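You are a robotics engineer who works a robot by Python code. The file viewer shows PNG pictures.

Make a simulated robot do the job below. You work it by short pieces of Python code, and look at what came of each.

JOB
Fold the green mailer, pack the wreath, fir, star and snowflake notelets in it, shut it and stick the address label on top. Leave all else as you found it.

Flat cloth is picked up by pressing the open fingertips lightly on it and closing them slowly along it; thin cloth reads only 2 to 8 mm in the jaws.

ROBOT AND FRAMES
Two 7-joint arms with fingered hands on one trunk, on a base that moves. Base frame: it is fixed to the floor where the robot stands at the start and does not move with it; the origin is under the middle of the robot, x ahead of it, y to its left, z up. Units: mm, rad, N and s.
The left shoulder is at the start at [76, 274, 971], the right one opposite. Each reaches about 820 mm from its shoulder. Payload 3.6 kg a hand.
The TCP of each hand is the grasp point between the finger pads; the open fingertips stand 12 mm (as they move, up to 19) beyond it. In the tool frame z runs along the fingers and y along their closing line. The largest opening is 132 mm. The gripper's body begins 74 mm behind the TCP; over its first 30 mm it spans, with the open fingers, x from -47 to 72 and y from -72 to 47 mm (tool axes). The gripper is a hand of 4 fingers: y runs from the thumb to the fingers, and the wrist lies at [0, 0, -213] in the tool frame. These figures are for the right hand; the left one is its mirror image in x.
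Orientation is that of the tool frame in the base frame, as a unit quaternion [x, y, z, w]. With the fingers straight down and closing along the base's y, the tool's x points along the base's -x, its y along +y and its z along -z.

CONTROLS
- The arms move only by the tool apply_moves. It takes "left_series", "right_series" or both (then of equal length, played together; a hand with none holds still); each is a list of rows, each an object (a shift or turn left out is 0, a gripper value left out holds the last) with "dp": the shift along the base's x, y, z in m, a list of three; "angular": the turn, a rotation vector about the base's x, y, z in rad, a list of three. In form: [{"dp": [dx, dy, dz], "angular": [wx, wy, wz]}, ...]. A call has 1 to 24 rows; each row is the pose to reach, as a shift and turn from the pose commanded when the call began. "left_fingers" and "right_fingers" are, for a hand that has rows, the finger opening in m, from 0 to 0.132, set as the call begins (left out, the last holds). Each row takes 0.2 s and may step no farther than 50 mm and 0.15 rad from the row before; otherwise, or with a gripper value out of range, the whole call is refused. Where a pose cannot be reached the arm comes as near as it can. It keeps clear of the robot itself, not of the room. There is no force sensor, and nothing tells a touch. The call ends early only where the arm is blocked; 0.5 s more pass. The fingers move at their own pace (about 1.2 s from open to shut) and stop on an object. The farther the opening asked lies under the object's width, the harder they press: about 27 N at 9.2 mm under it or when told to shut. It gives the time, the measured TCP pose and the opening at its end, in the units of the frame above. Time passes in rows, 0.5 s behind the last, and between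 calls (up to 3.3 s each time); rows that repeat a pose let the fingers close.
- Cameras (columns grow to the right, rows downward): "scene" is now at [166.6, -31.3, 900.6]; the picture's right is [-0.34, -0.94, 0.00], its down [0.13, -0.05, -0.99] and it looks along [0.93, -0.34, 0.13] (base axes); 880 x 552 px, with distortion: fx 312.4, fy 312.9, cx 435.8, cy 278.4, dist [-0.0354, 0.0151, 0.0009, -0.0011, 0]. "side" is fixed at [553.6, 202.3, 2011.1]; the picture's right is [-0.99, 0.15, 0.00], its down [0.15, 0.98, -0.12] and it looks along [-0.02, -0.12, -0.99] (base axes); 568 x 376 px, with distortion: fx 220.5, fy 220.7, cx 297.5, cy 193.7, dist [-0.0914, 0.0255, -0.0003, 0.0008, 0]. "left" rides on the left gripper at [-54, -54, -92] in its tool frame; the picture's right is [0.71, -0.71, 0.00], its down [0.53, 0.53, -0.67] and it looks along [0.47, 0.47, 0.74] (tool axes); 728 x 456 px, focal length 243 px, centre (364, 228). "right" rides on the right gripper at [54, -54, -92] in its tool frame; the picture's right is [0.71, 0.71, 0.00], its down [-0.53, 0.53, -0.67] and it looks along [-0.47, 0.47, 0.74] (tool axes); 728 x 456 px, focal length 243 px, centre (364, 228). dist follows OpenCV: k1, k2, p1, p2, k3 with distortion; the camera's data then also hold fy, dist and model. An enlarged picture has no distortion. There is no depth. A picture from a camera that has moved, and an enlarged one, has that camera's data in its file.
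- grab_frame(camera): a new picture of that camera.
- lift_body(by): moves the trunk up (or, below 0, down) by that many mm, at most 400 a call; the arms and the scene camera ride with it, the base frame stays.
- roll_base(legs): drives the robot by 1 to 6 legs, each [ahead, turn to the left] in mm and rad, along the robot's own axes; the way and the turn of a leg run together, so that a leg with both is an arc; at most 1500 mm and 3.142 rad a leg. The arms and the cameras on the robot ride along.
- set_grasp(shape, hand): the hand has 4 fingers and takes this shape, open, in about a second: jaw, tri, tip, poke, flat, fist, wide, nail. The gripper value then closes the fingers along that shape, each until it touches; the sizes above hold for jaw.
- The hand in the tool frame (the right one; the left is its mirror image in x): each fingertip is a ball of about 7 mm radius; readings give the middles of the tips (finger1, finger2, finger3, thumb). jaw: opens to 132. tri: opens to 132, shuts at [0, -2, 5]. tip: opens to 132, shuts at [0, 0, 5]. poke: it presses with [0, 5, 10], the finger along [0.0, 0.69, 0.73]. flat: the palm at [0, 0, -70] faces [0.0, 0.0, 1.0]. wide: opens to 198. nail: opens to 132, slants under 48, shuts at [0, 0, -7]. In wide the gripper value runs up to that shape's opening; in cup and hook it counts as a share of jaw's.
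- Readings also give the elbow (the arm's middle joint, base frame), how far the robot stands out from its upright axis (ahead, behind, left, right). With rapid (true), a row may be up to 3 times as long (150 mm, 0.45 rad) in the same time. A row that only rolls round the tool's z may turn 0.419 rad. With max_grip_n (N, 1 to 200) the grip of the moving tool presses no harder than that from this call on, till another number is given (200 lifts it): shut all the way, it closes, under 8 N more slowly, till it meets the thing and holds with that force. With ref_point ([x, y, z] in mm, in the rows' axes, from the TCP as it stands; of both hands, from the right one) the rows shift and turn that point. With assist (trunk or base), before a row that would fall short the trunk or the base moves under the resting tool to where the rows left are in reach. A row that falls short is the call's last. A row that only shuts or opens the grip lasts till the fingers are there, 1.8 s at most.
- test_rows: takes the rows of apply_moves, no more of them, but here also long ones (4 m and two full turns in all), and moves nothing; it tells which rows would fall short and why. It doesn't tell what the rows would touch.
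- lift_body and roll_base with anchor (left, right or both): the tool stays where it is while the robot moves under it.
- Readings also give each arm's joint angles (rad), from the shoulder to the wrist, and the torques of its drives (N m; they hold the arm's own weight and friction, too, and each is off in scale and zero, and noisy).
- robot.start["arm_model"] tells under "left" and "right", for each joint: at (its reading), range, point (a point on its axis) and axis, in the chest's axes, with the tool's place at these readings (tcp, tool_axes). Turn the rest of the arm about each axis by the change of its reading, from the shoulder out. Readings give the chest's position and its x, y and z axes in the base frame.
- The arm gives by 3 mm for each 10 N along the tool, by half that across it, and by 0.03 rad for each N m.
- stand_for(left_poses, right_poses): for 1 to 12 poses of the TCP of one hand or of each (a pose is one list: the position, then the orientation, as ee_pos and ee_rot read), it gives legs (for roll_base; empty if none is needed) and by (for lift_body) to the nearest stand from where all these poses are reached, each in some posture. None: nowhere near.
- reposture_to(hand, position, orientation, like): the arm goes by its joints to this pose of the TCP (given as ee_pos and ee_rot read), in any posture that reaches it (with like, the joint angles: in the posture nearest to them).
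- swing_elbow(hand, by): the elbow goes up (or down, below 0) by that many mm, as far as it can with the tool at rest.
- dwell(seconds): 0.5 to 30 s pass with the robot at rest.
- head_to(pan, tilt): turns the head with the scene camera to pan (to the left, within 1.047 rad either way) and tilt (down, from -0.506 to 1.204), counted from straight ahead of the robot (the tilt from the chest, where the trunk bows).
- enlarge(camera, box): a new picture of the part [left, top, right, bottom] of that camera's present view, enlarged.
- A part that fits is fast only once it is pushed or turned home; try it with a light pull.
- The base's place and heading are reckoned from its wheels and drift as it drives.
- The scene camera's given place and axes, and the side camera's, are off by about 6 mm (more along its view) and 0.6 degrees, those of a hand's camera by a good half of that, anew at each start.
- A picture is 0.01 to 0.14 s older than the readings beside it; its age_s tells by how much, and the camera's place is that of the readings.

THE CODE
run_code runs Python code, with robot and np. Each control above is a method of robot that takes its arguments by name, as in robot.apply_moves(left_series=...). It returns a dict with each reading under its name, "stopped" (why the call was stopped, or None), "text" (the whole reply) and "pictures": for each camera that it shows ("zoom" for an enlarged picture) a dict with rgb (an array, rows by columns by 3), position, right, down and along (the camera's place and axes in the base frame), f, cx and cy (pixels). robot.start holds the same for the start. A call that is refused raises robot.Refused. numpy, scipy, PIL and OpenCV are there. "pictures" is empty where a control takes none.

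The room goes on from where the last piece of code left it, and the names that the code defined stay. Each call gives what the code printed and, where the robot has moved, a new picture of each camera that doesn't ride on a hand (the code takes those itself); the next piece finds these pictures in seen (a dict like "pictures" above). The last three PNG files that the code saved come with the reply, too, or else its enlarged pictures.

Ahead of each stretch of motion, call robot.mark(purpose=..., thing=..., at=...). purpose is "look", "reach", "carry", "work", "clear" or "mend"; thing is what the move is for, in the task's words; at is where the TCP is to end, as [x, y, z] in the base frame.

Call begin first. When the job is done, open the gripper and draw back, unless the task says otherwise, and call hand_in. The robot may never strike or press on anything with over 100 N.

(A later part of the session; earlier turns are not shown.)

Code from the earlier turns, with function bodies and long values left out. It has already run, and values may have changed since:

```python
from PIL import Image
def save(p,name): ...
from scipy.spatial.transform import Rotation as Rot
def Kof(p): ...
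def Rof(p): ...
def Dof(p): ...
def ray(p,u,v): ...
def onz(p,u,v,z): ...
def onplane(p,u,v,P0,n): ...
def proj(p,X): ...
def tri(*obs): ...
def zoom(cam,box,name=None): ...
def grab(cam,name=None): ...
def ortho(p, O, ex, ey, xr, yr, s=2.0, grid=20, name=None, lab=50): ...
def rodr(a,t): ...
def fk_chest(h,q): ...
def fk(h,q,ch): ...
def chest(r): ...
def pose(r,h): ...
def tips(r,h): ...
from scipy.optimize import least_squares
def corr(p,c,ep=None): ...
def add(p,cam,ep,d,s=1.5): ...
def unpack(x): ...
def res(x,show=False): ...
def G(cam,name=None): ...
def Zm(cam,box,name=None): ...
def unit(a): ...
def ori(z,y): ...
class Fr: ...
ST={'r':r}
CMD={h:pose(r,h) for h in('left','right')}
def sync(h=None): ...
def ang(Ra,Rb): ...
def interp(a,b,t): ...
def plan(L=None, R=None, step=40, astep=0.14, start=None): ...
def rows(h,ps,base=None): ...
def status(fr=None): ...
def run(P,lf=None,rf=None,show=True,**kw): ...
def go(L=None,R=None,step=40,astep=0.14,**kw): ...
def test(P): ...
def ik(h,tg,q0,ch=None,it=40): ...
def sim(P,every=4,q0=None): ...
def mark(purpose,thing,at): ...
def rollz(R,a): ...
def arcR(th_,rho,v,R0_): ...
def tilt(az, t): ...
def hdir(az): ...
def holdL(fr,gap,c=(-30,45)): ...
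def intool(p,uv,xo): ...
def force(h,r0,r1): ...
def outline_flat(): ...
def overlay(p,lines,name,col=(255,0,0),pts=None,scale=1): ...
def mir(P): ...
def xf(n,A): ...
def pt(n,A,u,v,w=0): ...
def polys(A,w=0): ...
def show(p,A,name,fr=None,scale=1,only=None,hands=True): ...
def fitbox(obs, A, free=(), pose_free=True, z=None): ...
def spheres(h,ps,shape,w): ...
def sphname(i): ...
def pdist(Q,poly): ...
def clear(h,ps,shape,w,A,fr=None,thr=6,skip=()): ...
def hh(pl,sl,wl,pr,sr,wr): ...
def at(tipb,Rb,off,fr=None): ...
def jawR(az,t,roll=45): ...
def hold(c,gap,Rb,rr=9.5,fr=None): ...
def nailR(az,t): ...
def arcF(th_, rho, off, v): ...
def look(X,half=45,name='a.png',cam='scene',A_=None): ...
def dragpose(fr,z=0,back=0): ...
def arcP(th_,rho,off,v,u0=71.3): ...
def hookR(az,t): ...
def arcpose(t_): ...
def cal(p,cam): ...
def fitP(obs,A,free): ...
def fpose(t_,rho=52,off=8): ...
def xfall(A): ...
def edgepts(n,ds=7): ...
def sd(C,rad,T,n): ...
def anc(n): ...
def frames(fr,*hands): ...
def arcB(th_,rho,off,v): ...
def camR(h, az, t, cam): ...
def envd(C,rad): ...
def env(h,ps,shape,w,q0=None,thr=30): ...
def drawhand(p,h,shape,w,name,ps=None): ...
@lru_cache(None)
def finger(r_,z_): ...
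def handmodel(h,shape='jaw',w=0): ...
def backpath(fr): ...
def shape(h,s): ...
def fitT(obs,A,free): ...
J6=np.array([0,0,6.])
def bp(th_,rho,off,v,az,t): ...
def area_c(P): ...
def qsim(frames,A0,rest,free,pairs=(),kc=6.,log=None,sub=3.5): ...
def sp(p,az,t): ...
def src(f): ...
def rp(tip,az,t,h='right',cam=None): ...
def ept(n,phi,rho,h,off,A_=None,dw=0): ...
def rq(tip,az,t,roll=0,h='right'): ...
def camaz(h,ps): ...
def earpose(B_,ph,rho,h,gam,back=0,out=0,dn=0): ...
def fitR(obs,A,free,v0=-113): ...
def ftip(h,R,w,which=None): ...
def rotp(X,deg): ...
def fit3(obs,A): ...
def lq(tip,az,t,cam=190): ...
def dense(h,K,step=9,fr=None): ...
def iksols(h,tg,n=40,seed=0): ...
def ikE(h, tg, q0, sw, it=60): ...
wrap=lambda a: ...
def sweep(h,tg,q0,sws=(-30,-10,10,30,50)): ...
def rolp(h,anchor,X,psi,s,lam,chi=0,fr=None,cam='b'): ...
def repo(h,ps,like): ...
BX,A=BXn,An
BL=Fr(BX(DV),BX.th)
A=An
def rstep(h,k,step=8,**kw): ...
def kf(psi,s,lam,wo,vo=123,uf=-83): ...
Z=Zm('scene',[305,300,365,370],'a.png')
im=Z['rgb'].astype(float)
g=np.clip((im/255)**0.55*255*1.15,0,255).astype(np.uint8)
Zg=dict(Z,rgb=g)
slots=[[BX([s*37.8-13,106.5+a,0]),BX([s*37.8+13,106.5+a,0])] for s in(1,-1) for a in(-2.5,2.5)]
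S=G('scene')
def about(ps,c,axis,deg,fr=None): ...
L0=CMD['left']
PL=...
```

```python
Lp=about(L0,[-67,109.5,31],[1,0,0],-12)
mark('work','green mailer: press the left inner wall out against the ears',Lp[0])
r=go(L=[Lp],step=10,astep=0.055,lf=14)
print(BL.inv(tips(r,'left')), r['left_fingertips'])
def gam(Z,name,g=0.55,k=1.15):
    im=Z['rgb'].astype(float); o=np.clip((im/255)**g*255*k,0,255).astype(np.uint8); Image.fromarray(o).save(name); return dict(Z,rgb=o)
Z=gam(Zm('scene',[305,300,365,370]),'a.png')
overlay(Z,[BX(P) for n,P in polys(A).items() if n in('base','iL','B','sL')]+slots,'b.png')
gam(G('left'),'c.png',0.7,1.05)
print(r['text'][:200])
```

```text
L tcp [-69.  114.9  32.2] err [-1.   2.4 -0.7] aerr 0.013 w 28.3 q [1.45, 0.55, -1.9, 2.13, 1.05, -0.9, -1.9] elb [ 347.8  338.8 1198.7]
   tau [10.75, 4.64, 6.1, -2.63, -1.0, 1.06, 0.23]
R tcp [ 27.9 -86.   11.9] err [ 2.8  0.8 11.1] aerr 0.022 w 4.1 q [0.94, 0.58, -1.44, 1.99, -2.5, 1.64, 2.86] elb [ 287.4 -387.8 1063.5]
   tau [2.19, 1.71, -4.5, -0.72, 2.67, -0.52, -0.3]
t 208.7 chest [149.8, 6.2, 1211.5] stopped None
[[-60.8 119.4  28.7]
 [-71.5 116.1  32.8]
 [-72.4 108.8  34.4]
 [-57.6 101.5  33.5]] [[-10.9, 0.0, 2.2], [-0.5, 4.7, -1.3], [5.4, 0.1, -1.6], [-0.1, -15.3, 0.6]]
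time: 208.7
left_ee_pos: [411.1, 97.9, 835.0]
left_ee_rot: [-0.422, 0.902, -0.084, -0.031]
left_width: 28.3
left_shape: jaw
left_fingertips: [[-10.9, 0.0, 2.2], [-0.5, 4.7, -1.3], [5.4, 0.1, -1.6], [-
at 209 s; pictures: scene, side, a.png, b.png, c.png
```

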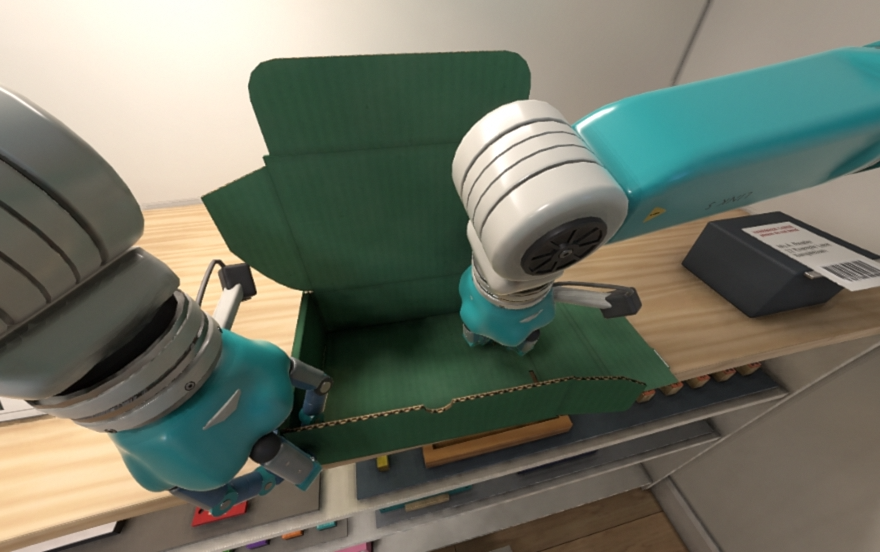

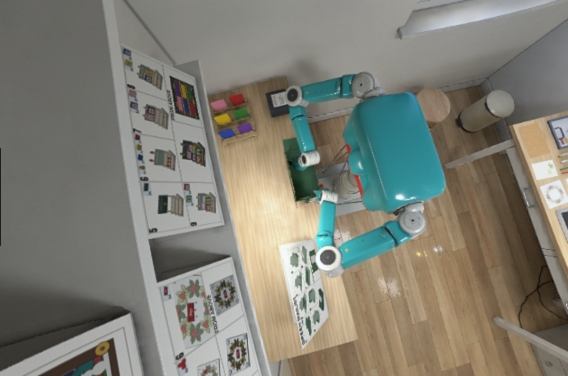

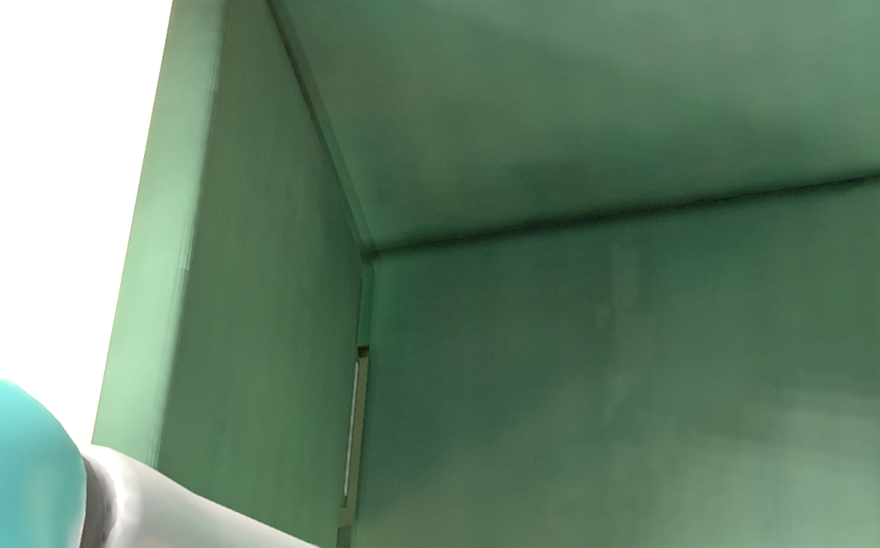

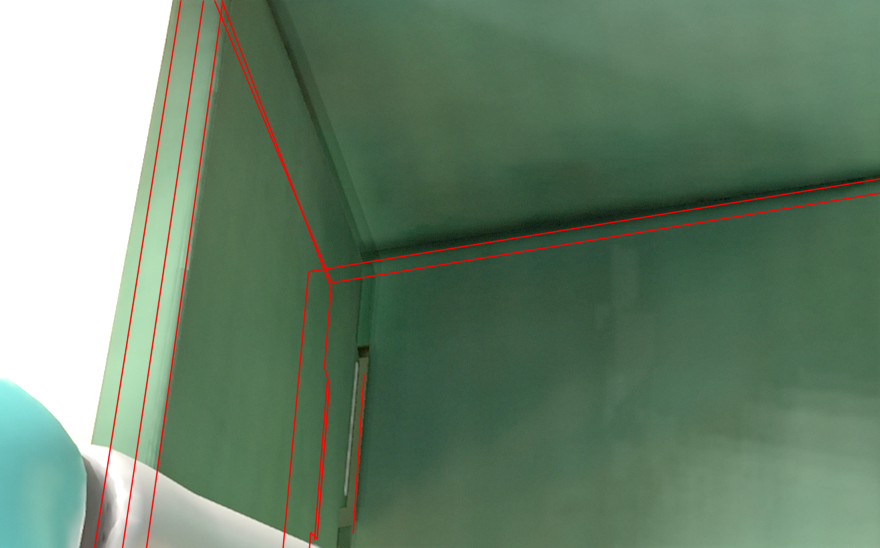

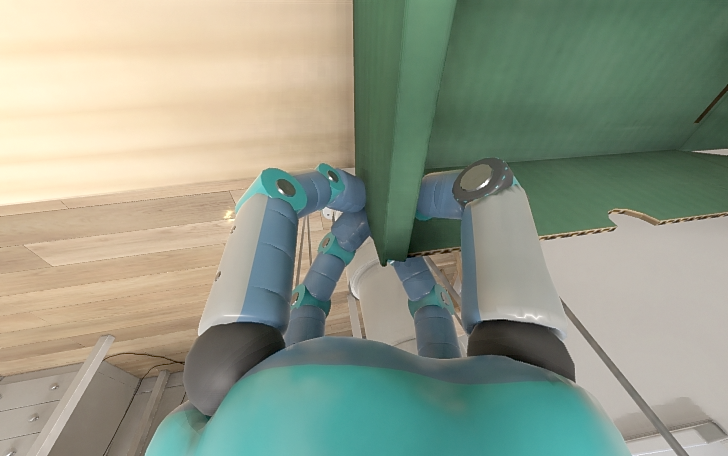

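```python
R0=CMD['right']; print(BX.inv(R0[0]), BX.R.T@R0[1][:,2], BX.R.T@R0[1]@[1,-1,0])
def shift(ps,d,fr=None): fr=fr or BX; return ps[0]+fr.R@np.array(d,float),ps[1]
def rpl(tip,az,t,cam=None,h='right'): return at(tip,camR(h,az,t,hdir(az if cam is None else cam)),J6,BL)
W=[shift(R0,[2,1,17]),shift(R0,[-14,10,36]),rpl([0,-45,75],-130,22,-100),rpl([12,40,104],-108,28,-97),rpl([20,113.5,98],-100,30,-95),rpl([20,113.5,84],-100,30,-95)]
P=plan(R=W,step=[12,20,35,40,35,14]); print(len(P['right']))
PL=pose(ST['r'],'left')
for p_ in P['right']: print(BX.inv(p_[0]),hh(PL,'jaw',12,p_,'jaw',10),clear('right',p_,'jaw',10,A))
sim(P,3); test(P)
```

```text
[ 25.1 -86.9   0.8] [ 0.3 -0.2 -0.9] [-0.6 -1.3  0. ]
15
[ 26.1 -86.4   9.3] wrist-wrist 106 ['base:f211 -6', 'eBR:f211 -2', 'table:f211 -3']
[ 27.1 -85.9  17.8] wrist-wrist 104 ['base:f211 2', 'eBR:th11 -2', 'table:f211 5']
[ 19.1 -81.4  27.3] wrist-wrist 98 ['eBR:th11 -2']
[ 11.1 -76.9  36.8] wrist-wrist 92 ['eBR:th11 -3']
[  7.9 -68.6  47.8] wrist-wrist 108 ['eBR:th11 -8']
[  4.6 -60.4  58.7] th5-f25 109 ['eBR:th11 5']
[  1.3 -52.2  69.6] th4-f25 107 []
[ -1.9 -44.   80.6] th4-f27 107 []
[  2.2 -16.   90.1] th4-f28 85 []
[ 6.4 12.  99.7] b-f25 63 []
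[ 10.6  40.  109.3] b-f26 43 []
[ 13.4  64.4 107.3] b-f26 27 []
[ 16.2  88.8 105.2] cam-f28 12 []
[ 19.  113.2 103.2] camarm-f25 -9 []
[ 19.  113.2  89.2] camarm-f24 -3 ['sL:f111 6']
r 0 tcp [ 365.8 -136.5  812.1] e 0.1 [0.93, 0.58, -1.44, 1.98, -2.48, 1.63, 2.84] elb [ 288.1 -386.7 1062.9] wr [ 300.6 -101.9 1011.9]
r 3 tcp [ 350.9 -126.8  839.6] e 0.0 [0.96, 0.56, -1.41, 2.06, -2.44, 1.72, 2.89] elb [ 294.1 -380.2 1068.3] wr [ 285.7  -92.3 1039.4]
r 6 tcp [ 341.3 -102.1  872.4] e 0.0 [0.94, 0.73, -1.33, 2.23, -2.39, 1.42, 2.68] elb [ 281.2 -428.8 1088.5] wr [ 283.1 -139.6 1073.8]
r 9 tcp [347.  -37.9 902.5] e 0.0 [0.98, 0.68, -1.25, 2.15, -2.24, 1.22, 2.55] elb [ 293.5 -410.7 1092.3] wr [ 308.3 -121.6 1094.4]
r 12 tcp [357.4  38.8 908. ] e 0.0 [1.03, 0.48, -1.23, 1.94, -2.15, 1.15, 2.48] elb [ 312.2 -351.1 1083.7] wr [ 333.9  -62.6 1093.8]
r 14 tcp [360.4  63.2 892. ] e 0.0 [1.03, 0.41, -1.25, 1.84, -2.16, 1.11, 2.45] elb [ 312.1 -329.5 1074.2] wr [ 341.   -41.4 1076.4]
every row is in reach
right fingertips at the last pose, as now bent (base frame): [[495.0, 102.0, 887.0], [495.0, 109.0, 891.0], [504.0, 110.0, 891.0], [504.0, 102.0, 886.0]]
at 209 s; pictures: scene, side
```

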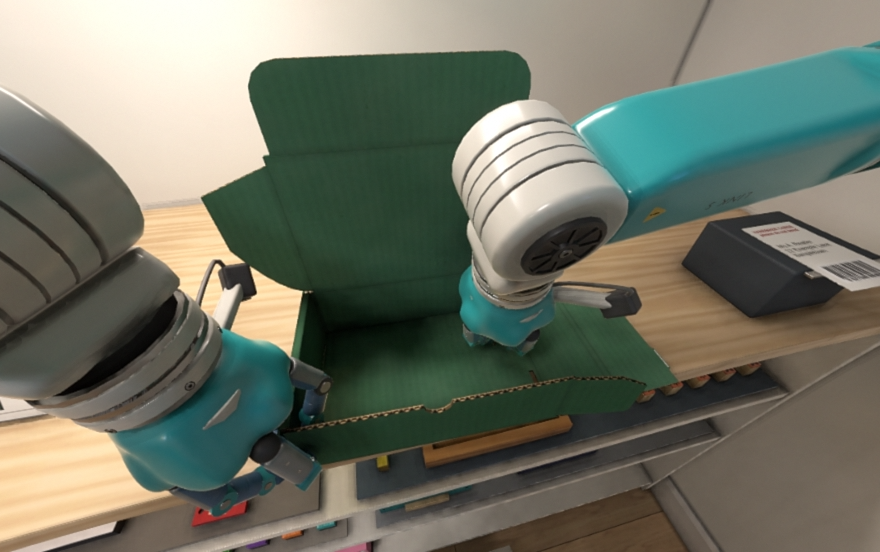

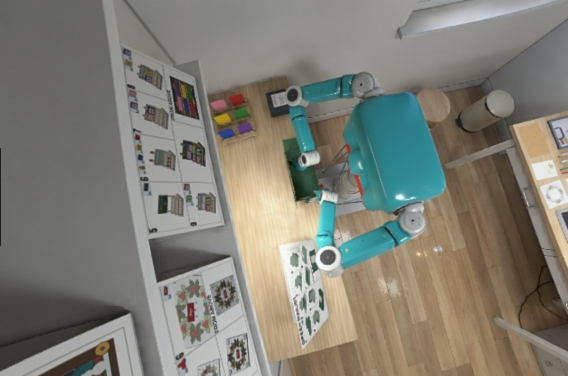

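```python
for u in (18,24,30):
    print(u,[(t,hh(PL,'jaw',12,rpl([u,112.5,84],-100,t,-95),'jaw',4),hh(PL,'jaw',12,rpl([u,112.5,74],-100,t,-95),'jaw',4)) for t in (32,38,44)])
Z=Zm('scene',[180,240,310,320],'a.png')
S=G('scene'); C,rad=spheres('left',PL,'jaw',12); print(BL.inv(C[52:54]))
overlay(Z,[],'a.png',pts=C[52:54])
```

```text
18 [(32, 'camarm-f24 1', 'cam-f35 6'), (38, 'cam-f37 5', 'cam-f35 8'), (44, 'cam-f37 6', 'b-f24 10')]
24 [(32, 'cam-f26 -3', 'cam-f25 1'), (38, 'cam-f26 1', 'cam-f25 5'), (44, 'cam-f27 4', 'cam-f26 9')]
30 [(32, 'cam-f26 -6', 'cam-f25 -3'), (38, 'cam-f26 -3', 'cam-f25 1'), (44, 'cam-f26 1', 'cam-f25 6')]
[[ 16.5 129.8 129.5]
 [ -9.  132.8 146.3]]
at 209 s; pictures: a.png
```

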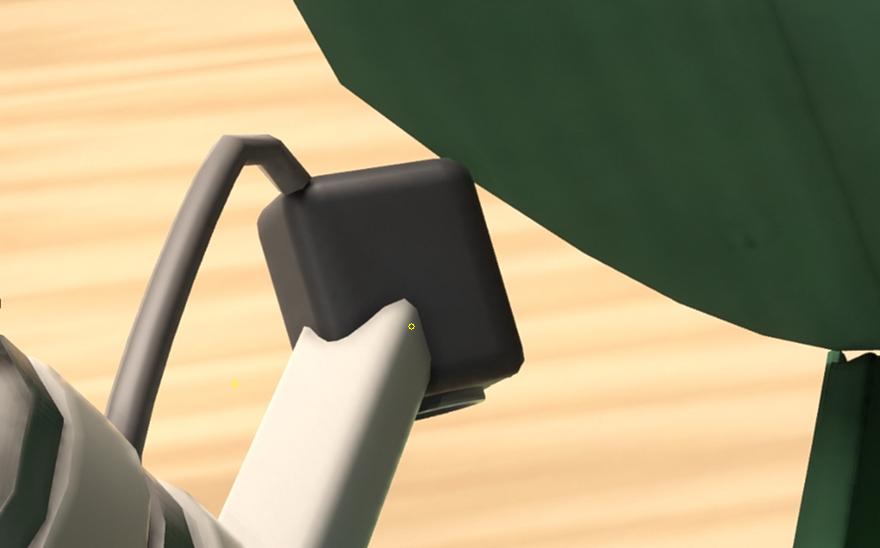

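```python
Rp=lambda w,v=112.5: rpl([16,v,w],-100,38,-95)
mark('reach','green mailer: top of the left inner wall',Rp(80)[0])
r=go(R=[shift(R0,[2,1,17]),shift(R0,[-14,10,36]),rpl([-4,-48,66],-135,22,-103)],step=[10,20,30],rf=17,show=False)
Zr=G('right','b.png')
r=go(R=[rpl([10,30,92],-108,32,-97),Rp(88,85),Rp(84,108),Rp(81)],step=[40,30,14,8],rf=0)
r_free=r
print(BL.inv(tips(r,'right')))
Z=gam(Zm('scene',[270,280,390,380]),'a.png')
gam(G('left'),'c.png',0.7,1.05); gam(G('right'),'b.png',0.7,1.05)
```

```text
L tcp [-65.5 112.7  31.8] err [ 2.5  0.2 -1.1] aerr 0.005 w 29.4 q [1.45, 0.55, -1.9, 2.13, 1.04, -0.89, -1.9] elb [ 349.3  338.4 1199.3]
   tau [9.65, 4.67, 3.5, -0.85, -0.13, 0.23, 0.2]
R tcp [ 12.3 112.8  85.3] err [-2.5  1.2 -0.4] aerr 0.004 w 0.0 q [0.96, 0.47, -1.26, 1.91, -2.25, 0.96, 2.45] elb [ 301.9 -353.2 1059.7]
   tau [14.25, 2.02, 6.74, 2.22, -0.15, -0.2, -0.12]
t 213.9 chest [152.9, 3.5, 1210.7] stopped None
[[  8.8 110.6  77.8]
 [ 10.5 115.7  83.8]
 [ 18.  116.1  83.4]
 [ 16.3 110.9  78.9]]
at 214 s; pictures: scene, side, a.png, c.png, b.png
```

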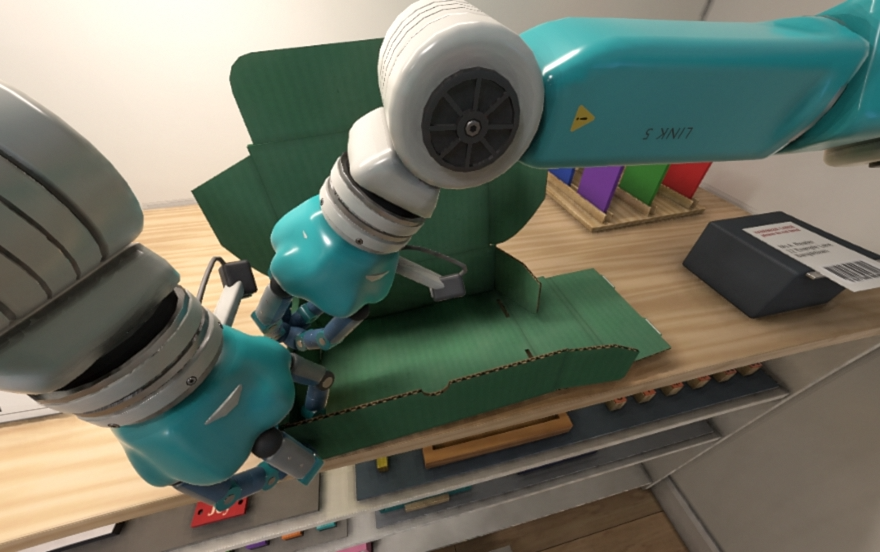

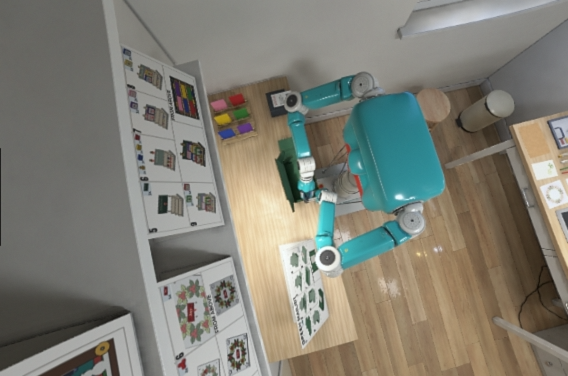

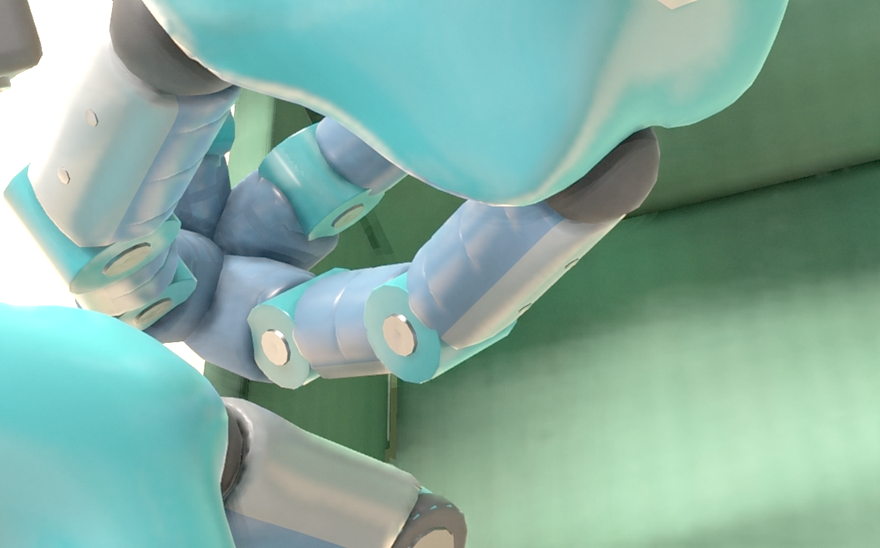

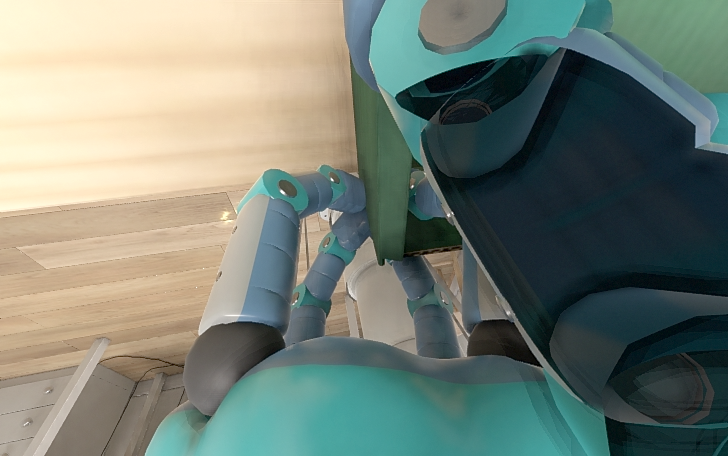

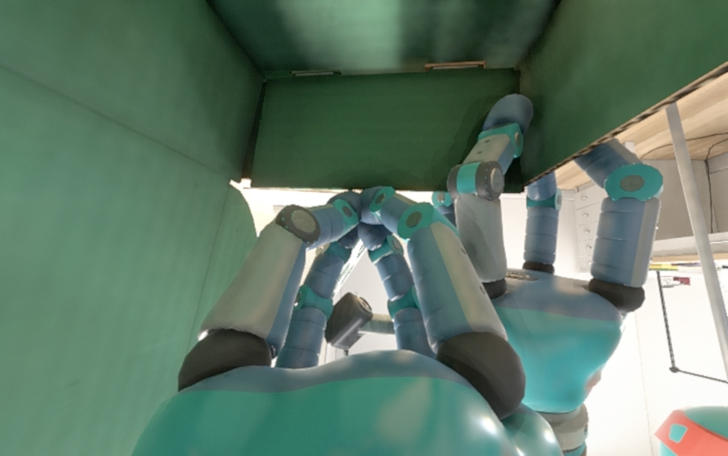

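```python
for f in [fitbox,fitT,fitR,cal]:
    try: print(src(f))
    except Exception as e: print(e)
print(type(BX),BX.__dict__)
S=G('scene'); show(S,dict(A,eBR=70),'a.png',scale=2)
Rr=G('right'); show(gam(Rr,'b.png',0.7,1.05),A,'b.png',scale=2,fr=BL)
```

```text
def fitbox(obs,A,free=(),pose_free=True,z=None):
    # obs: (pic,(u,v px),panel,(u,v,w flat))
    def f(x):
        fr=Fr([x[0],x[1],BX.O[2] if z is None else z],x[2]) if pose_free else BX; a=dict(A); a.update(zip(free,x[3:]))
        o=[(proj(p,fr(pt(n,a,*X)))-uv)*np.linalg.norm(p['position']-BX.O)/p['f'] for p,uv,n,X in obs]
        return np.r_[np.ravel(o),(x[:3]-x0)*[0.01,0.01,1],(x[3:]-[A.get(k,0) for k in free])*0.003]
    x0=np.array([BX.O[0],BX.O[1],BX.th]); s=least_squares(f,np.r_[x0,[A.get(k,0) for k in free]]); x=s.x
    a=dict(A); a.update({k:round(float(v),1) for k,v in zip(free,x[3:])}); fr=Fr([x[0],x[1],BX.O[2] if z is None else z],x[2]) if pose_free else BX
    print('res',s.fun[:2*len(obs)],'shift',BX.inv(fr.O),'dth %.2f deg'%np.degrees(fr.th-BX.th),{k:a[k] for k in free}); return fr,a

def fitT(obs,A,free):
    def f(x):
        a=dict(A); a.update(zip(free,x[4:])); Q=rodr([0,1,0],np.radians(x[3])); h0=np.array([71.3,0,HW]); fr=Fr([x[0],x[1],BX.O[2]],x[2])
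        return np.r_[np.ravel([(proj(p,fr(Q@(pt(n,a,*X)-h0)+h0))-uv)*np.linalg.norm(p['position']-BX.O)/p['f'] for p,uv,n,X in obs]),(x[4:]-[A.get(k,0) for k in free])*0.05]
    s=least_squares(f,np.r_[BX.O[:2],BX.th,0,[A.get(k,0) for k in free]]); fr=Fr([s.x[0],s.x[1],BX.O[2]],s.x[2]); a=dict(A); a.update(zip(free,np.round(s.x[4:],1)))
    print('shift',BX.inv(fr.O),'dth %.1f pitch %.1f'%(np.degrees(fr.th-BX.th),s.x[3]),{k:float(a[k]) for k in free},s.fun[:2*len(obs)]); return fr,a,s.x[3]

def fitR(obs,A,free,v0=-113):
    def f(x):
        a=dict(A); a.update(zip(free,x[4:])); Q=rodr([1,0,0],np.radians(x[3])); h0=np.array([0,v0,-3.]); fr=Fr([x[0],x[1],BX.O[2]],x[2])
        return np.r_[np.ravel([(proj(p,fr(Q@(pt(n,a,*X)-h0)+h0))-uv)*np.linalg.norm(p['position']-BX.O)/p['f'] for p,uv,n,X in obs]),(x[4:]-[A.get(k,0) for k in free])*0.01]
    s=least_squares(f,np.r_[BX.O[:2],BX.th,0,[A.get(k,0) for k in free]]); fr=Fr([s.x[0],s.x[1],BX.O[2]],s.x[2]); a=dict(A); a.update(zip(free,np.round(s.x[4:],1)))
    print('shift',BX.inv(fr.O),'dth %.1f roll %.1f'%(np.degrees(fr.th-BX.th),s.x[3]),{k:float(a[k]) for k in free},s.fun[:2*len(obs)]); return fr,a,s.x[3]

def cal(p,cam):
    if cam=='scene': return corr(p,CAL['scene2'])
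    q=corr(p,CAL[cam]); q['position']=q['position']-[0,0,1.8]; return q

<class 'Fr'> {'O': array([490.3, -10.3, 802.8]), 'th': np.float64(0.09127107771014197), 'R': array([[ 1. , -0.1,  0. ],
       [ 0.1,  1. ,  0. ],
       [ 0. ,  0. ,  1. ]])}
at 214 s; pictures: a.png, b.png
```

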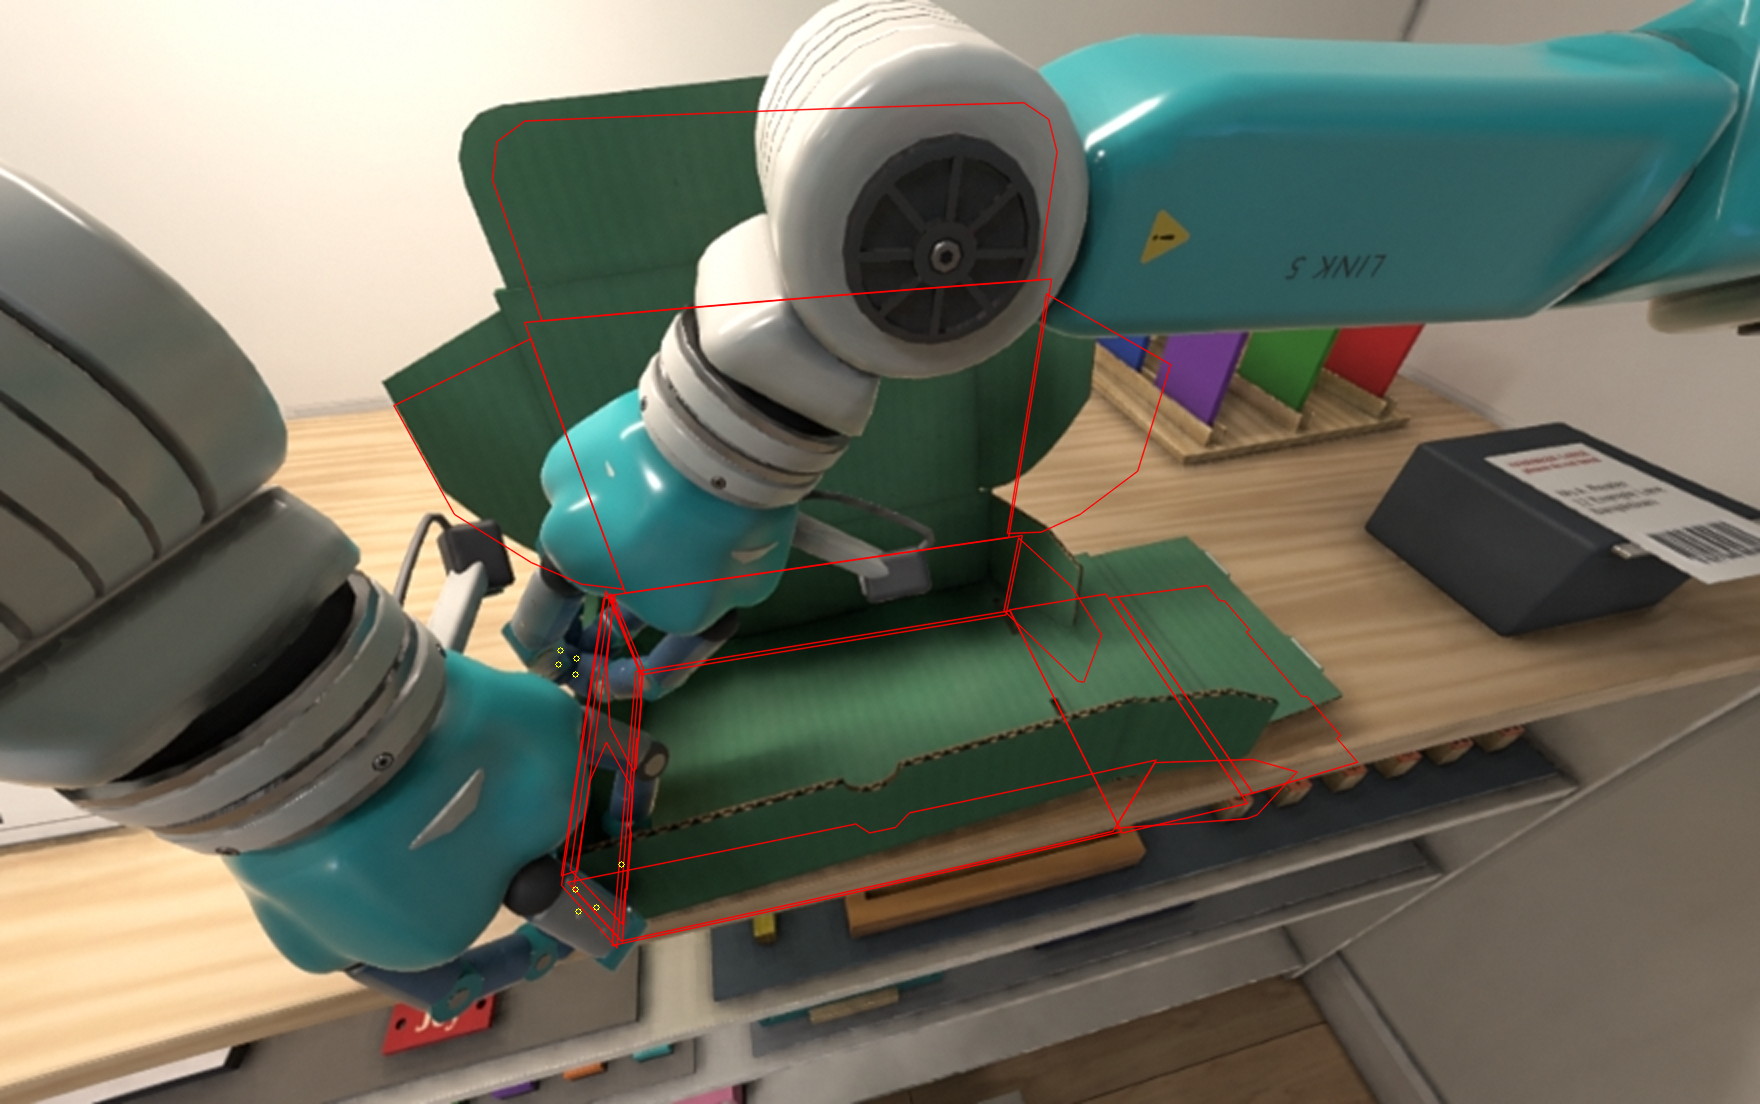

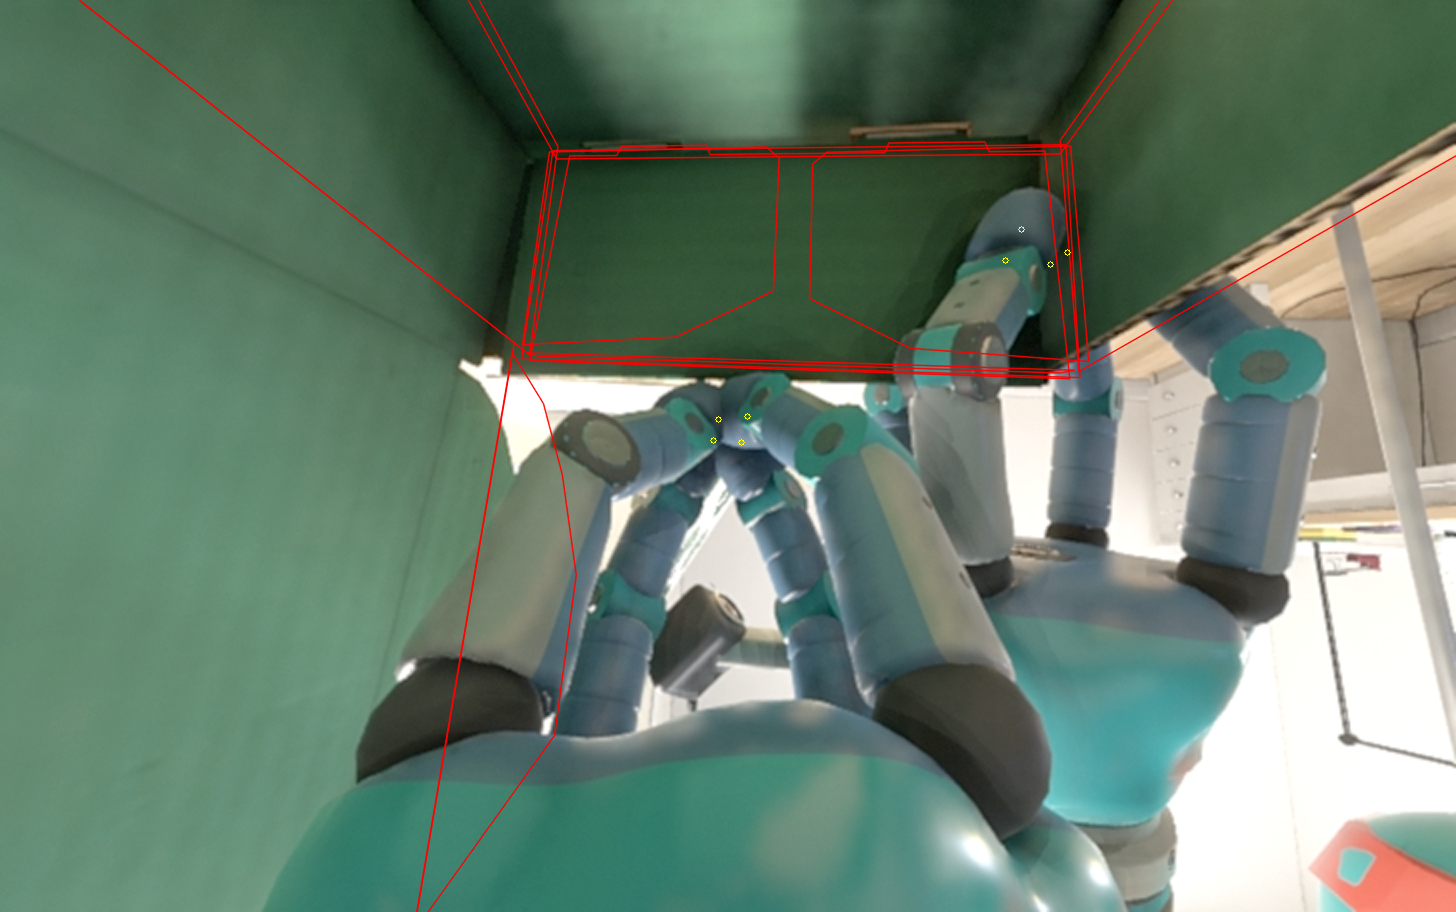

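```python
Za=gam(Zm('right',[230,20,400,126]),'a.png'); Zb=gam(Zm('right',[400,20,570,126]),'b.png'); Zc=gam(Zm('scene',[480,235,690,385]),'c.png',0.7,1.05)
```

```text
at 214 s; pictures: a.png, b.png, c.png
```

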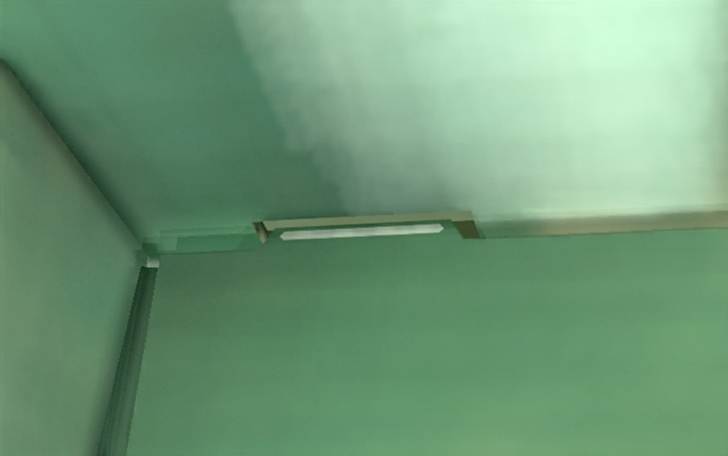

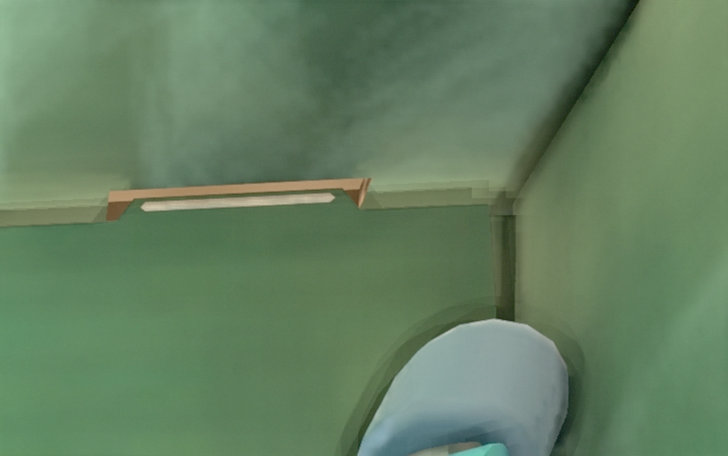

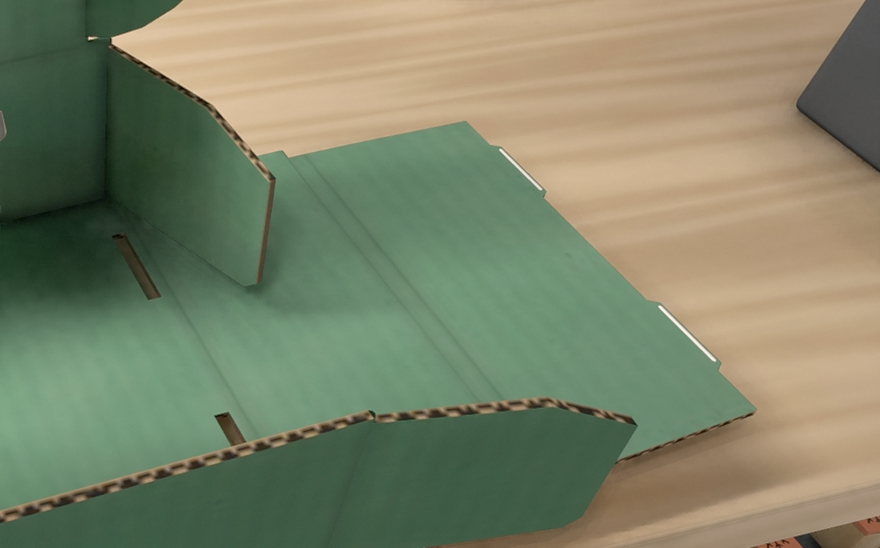

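```python
def fit6(obs,A,free=(),fr0=None,wt=0.01,tiltw=0.0):
    fr0=fr0 or BX
    def mk(x): return fr0.O+fr0.R@x[:3], fr0.R@Rot.from_rotvec(np.radians(x[3:6])).as_matrix()
    def f(x):
        O,R=mk(x); a=dict(A); a.update(zip(free,x[6:]))
        o=[]
        for p,uv,n,X in obs:
            Xw=O+R@pt(n,a,*X); o.append((proj(p,Xw)-uv)*np.linalg.norm(p['position']-Xw)/p['f'])
        return np.r_[np.ravel(o),(x[6:]-[A.get(k,0) for k in free])*wt,x[2:5]*tiltw]
    s=least_squares(f,np.r_[np.zeros(6),[A.get(k,0) for k in free]]); x=s.x; a=dict(A); a.update({k:round(float(v),1) for k,v in zip(free,x[6:])})
    print('shift',x[:3],'rot',x[3:6],{k:a[k] for k in free},'res',s.fun[:2*len(obs)])
    O,R=mk(x); return Fr([O[0],O[1],fr0.O[2]],fr0.th+np.radians(x[5])),a,x
for uv in [(112,236),(124,233),(161,297),(148,300),(215,415),(229,412)]: print('scene',BX.inv(onz(Zc,*uv,802.8)))
for p,uv in [(Za,(253,222)),(Za,(471,211)),(Zb,(108,191)),(Zb,(371,177))]: print('right',BX.inv(onz(p,*uv,802.8)))
for uv in [(466,122),(756,409),(283,151)]: print('scene',BX.inv(onz(Zc,*uv,802.8)))
```

```text
scene [  81.8 -106.1    0. ]
scene [  82.4 -110.7    0. ]
scene [  51.5 -112.2    0. ]
scene [  51.2 -107.5    0. ]
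scene [   3.8 -110.5    0. ]
scene [   3.9 -115.1    0. ]
right [ 61.6 110.4   0. ]
right [ 31.6 109.1   0. ]
right [-14.8 106.8   0. ]
right [-45.5 105.4   0. ]
scene [ 111.6 -263.2    0. ]
scene [ -28.4 -271.2    0. ]
scene [ 110.9 -185.4    0. ]
at 214 s; pictures: none, as the robot has not moved
```

```python
obs=[(Za,(253,222),'base',(53,104.2,0)),(Za,(471,211),'base',(22.6,104.2,0)),(Zb,(108,191),'base',(-22.6,104.2,0)),(Zb,(371,177),'base',(-53,104.2,0)),
 (Zc,(112,236),'base',(53,-104.2,0)),(Zc,(148,300),'base',(22.6,-104.2,0)),(Zc,(215,415),'base',(-22.6,-104.2,0)),
 (Zc,(466,122),'iR',(65,-247.4,0)),(Zc,(756,409),'iR',(-65,-247.4,0)),(Zc,(283,151),'oR',(72,-178.7,0)),
 (Zc,(110,42),'B',(136.3,-110,0)),(Zc,(371,412),'F',(-136,-110,0)),(Zc,(266,178),'eBR',(117.9,-176.7,0)),(Zc,(552,399),'eFR',(-131.2,-151.6,0)),
 (S,(497/2,291/2),'lid',(273,102,0))]
fr,a,x=fit6(obs,A,['oR','B','F','eBR','eFR','lid'])
```

```text
shift [13.1  1.5  8. ] rot [-3.   0.3  2.8] {'oR': 0.3, 'B': 83.2, 'F': 90.2, 'eBR': 69.8, 'eFR': -8.7, 'lid': -1.4} res [-0.6 -0.   0.4 -0.1  0.2  0.3  0.8  0.4 -0.6 -0.7 -0.1 -0.1 -0.7 -0.2  0.2  0.2 -0.  -0.   0.4 -0.1  0.3 -1.4  0.2 -0.1  0.2  0.4 -0.9  0.6  0.7  0.9]
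at 214 s; pictures: none, as the robot has not moved
```

```python
r=ST['r']
r0=dict(r); r0['left_joint torques']=[10.75,4.64,6.1,-2.63,-1.0,1.06,0.23]
print('change of force on left since pinch',force('left',r0,r))
r0['left_joint torques']=[10.86, 5.32, 4.65, -2.67, -0.65, -0.07, 0.19]
print(r['chest axes'])
print(hh(pose(r,'left'),'jaw',12,pose(r,'right'),'jaw',0))
print(hh(pose(r,'left'),'jaw',12,shift(pose(r,'right'),[0,0,-6]),'jaw',0))
Zm('right',[290,270,420,380],'a.png'); Zm('scene',[200,240,320,340],'b.png')
```

```text
change of force on left since pinch [ 3.8 -6.  -0.9]
[[0.9946, 0.1027, -0.0128], [-0.1027, 0.9947, 0.0], [0.0127, 0.0013, 0.9999]]
cam-f36 -0
cam-f35 1
at 214 s; pictures: a.png, b.png
```

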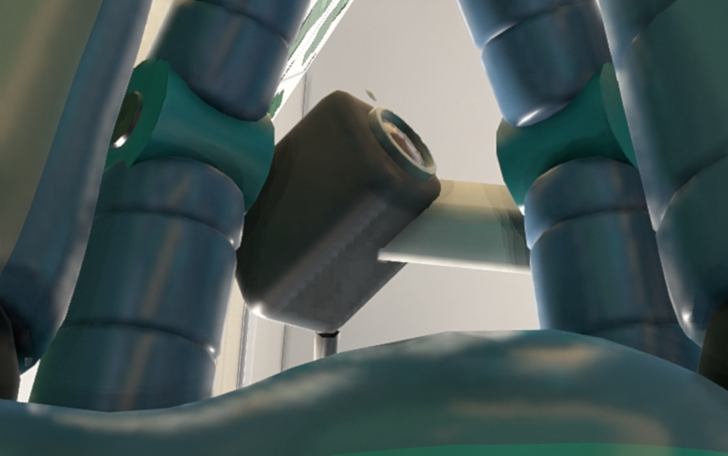

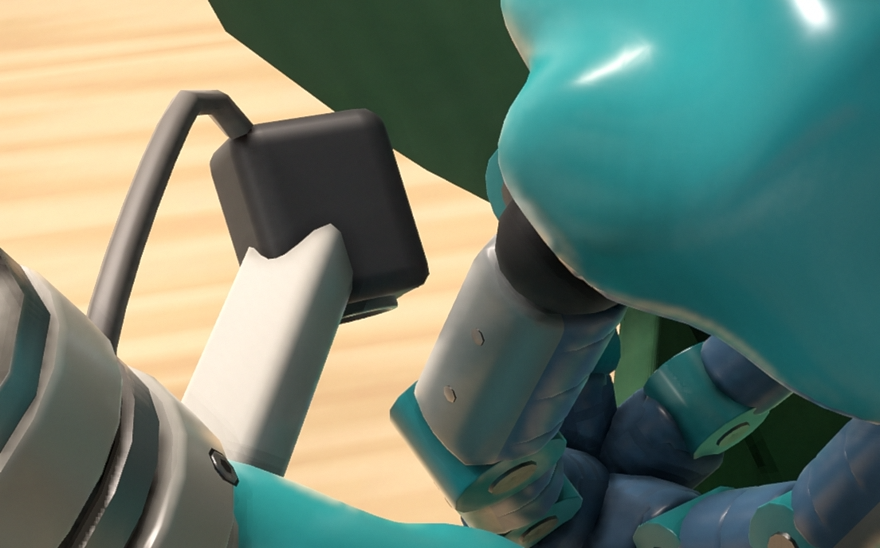

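```python
mark('work','green mailer: press the left inner wall down so its tabs click',Rp(66)[0])
r=go(R=[rpl([19,111.5,66],-100,38,-95)],step=4)
print('force on right',force('right',r_free,r)); print(BL.inv(tips(r,'right'))); print(BL.inv(tips(r,'left')))
print([l for l in r['text'].split('\n') if not l.startswith(('left_','right_'))]); print(list(r.keys()))
Za=gam(Zm('right',[230,0,560,206]),'a.png'); gam(G('right'),'b.png',0.7,1.05)
```

```text
L tcp [-66.3 115.2  31.1] err [ 1.7  2.7 -1.8] aerr 0.004 w 29.1 q [1.45, 0.55, -1.9, 2.13, 1.04, -0.89, -1.9] elb [ 348.3  337.9 1196.1]
   tau [10.28, 4.42, 4.87, 0.32, -0.19, 0.74, 0.19]
R tcp [ 16.4 112.1  77.4] err [-1.5  1.6  6.7] aerr 0.017 w 0.0 q [0.94, 0.47, -1.27, 1.89, -2.25, 0.93, 2.42] elb [ 295.3 -360.1 1056.9]
   tau [8.38, 4.1, -0.55, -1.07, 0.06, 1.01, -0.13]
t 215.2 chest [151.7, 4.8, 1212.5] stopped None
force on right [-0.4 -3.8 18.6]
[[ 12.9 110.   69.9]
 [ 14.5 115.   75.9]
 [ 21.8 116.5  74.8]
 [ 20.4 110.4  70.6]]
[[-58.8 119.4  28.6]
 [-68.7 116.3  31.7]
 [-69.  109.5  32.8]
 [-54.9 102.   32.9]]
['time: 215.2', "right joints allow a turn about the tool's z of: [1.396, -6.283]", 'trunk travel left (down, up): [-489.0, 186.0]', 'robot x, y, heading: [146.6, 5.4, 0.099]', 'stands out: [416.0, 260.0, 411.0, 411.0]', 'chest position: [151.7, 4.8, 1212.5]', 'chest axes: [[0.9946, 0.1027, -0.0121], [-0.1027, 0.9947, 0.0], [0.012, 0.0012, 0.9999]]', 'head pan, tilt: [-0.222, 0.721]']
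['stopped', 'text', 'time', 'left_ee_pos', 'left_ee_rot', 'left_width', 'left_shape', 'left_fingertips', 'left_joint angles', 'left_joint torques', 'left_elbow', 'right_ee_pos', 'right_ee_rot', 'right_width', 'right_shape', 'right_fingertips', 'right_joint angles', 'right_joint torques', 'right_elbow', "right joints allow a turn about the tool's z of", 'trunk travel left (down, up)', 'robot x, y, heading', 'stands out', 'chest position', 'chest axes', 'head pan, tilt', 'pictures']
at 215 s; pictures: scene, side, a.png, b.png
```

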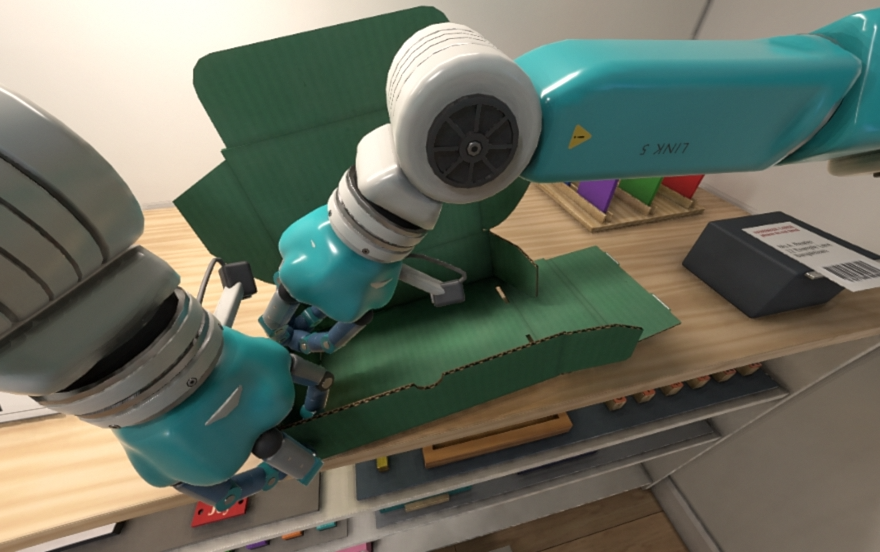

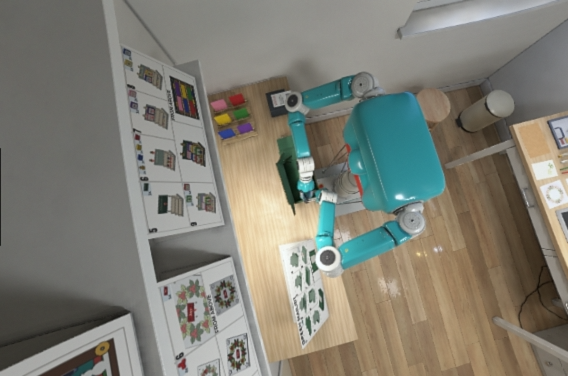

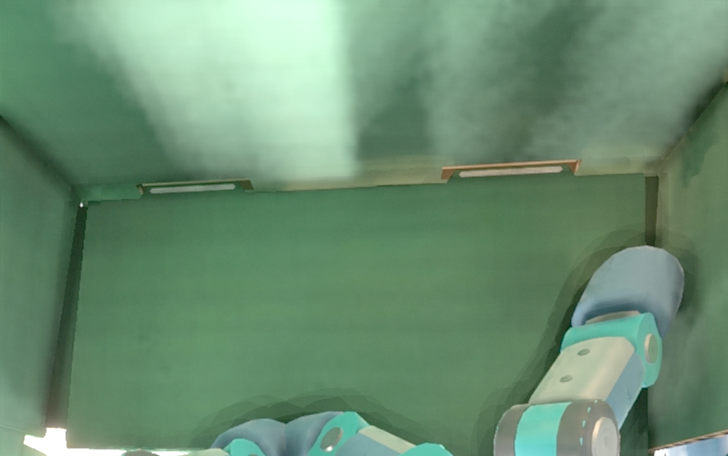

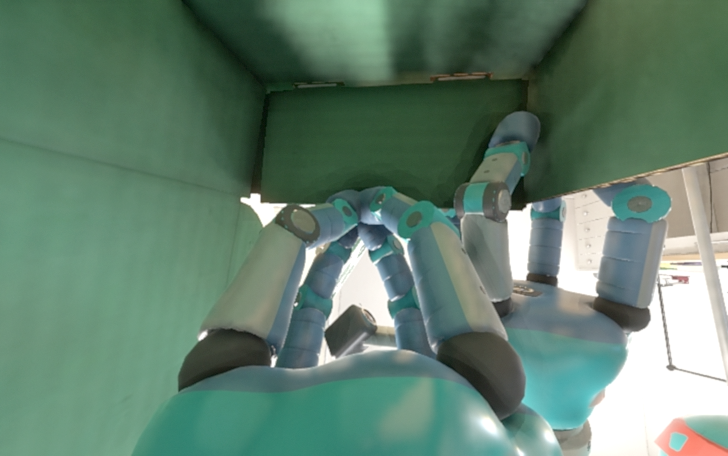

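```python
Za=gam(Zm('right',[250,40,390,127]),'a.png'); Zb=gam(Zm('right',[410,35,550,122]),'b.png'); Zc=gam(Zm('scene',[480,215,700,385]),'c.png',0.7,1.05); S=G('scene')
```

```text
at 215 s; pictures: a.png, b.png, c.png
```

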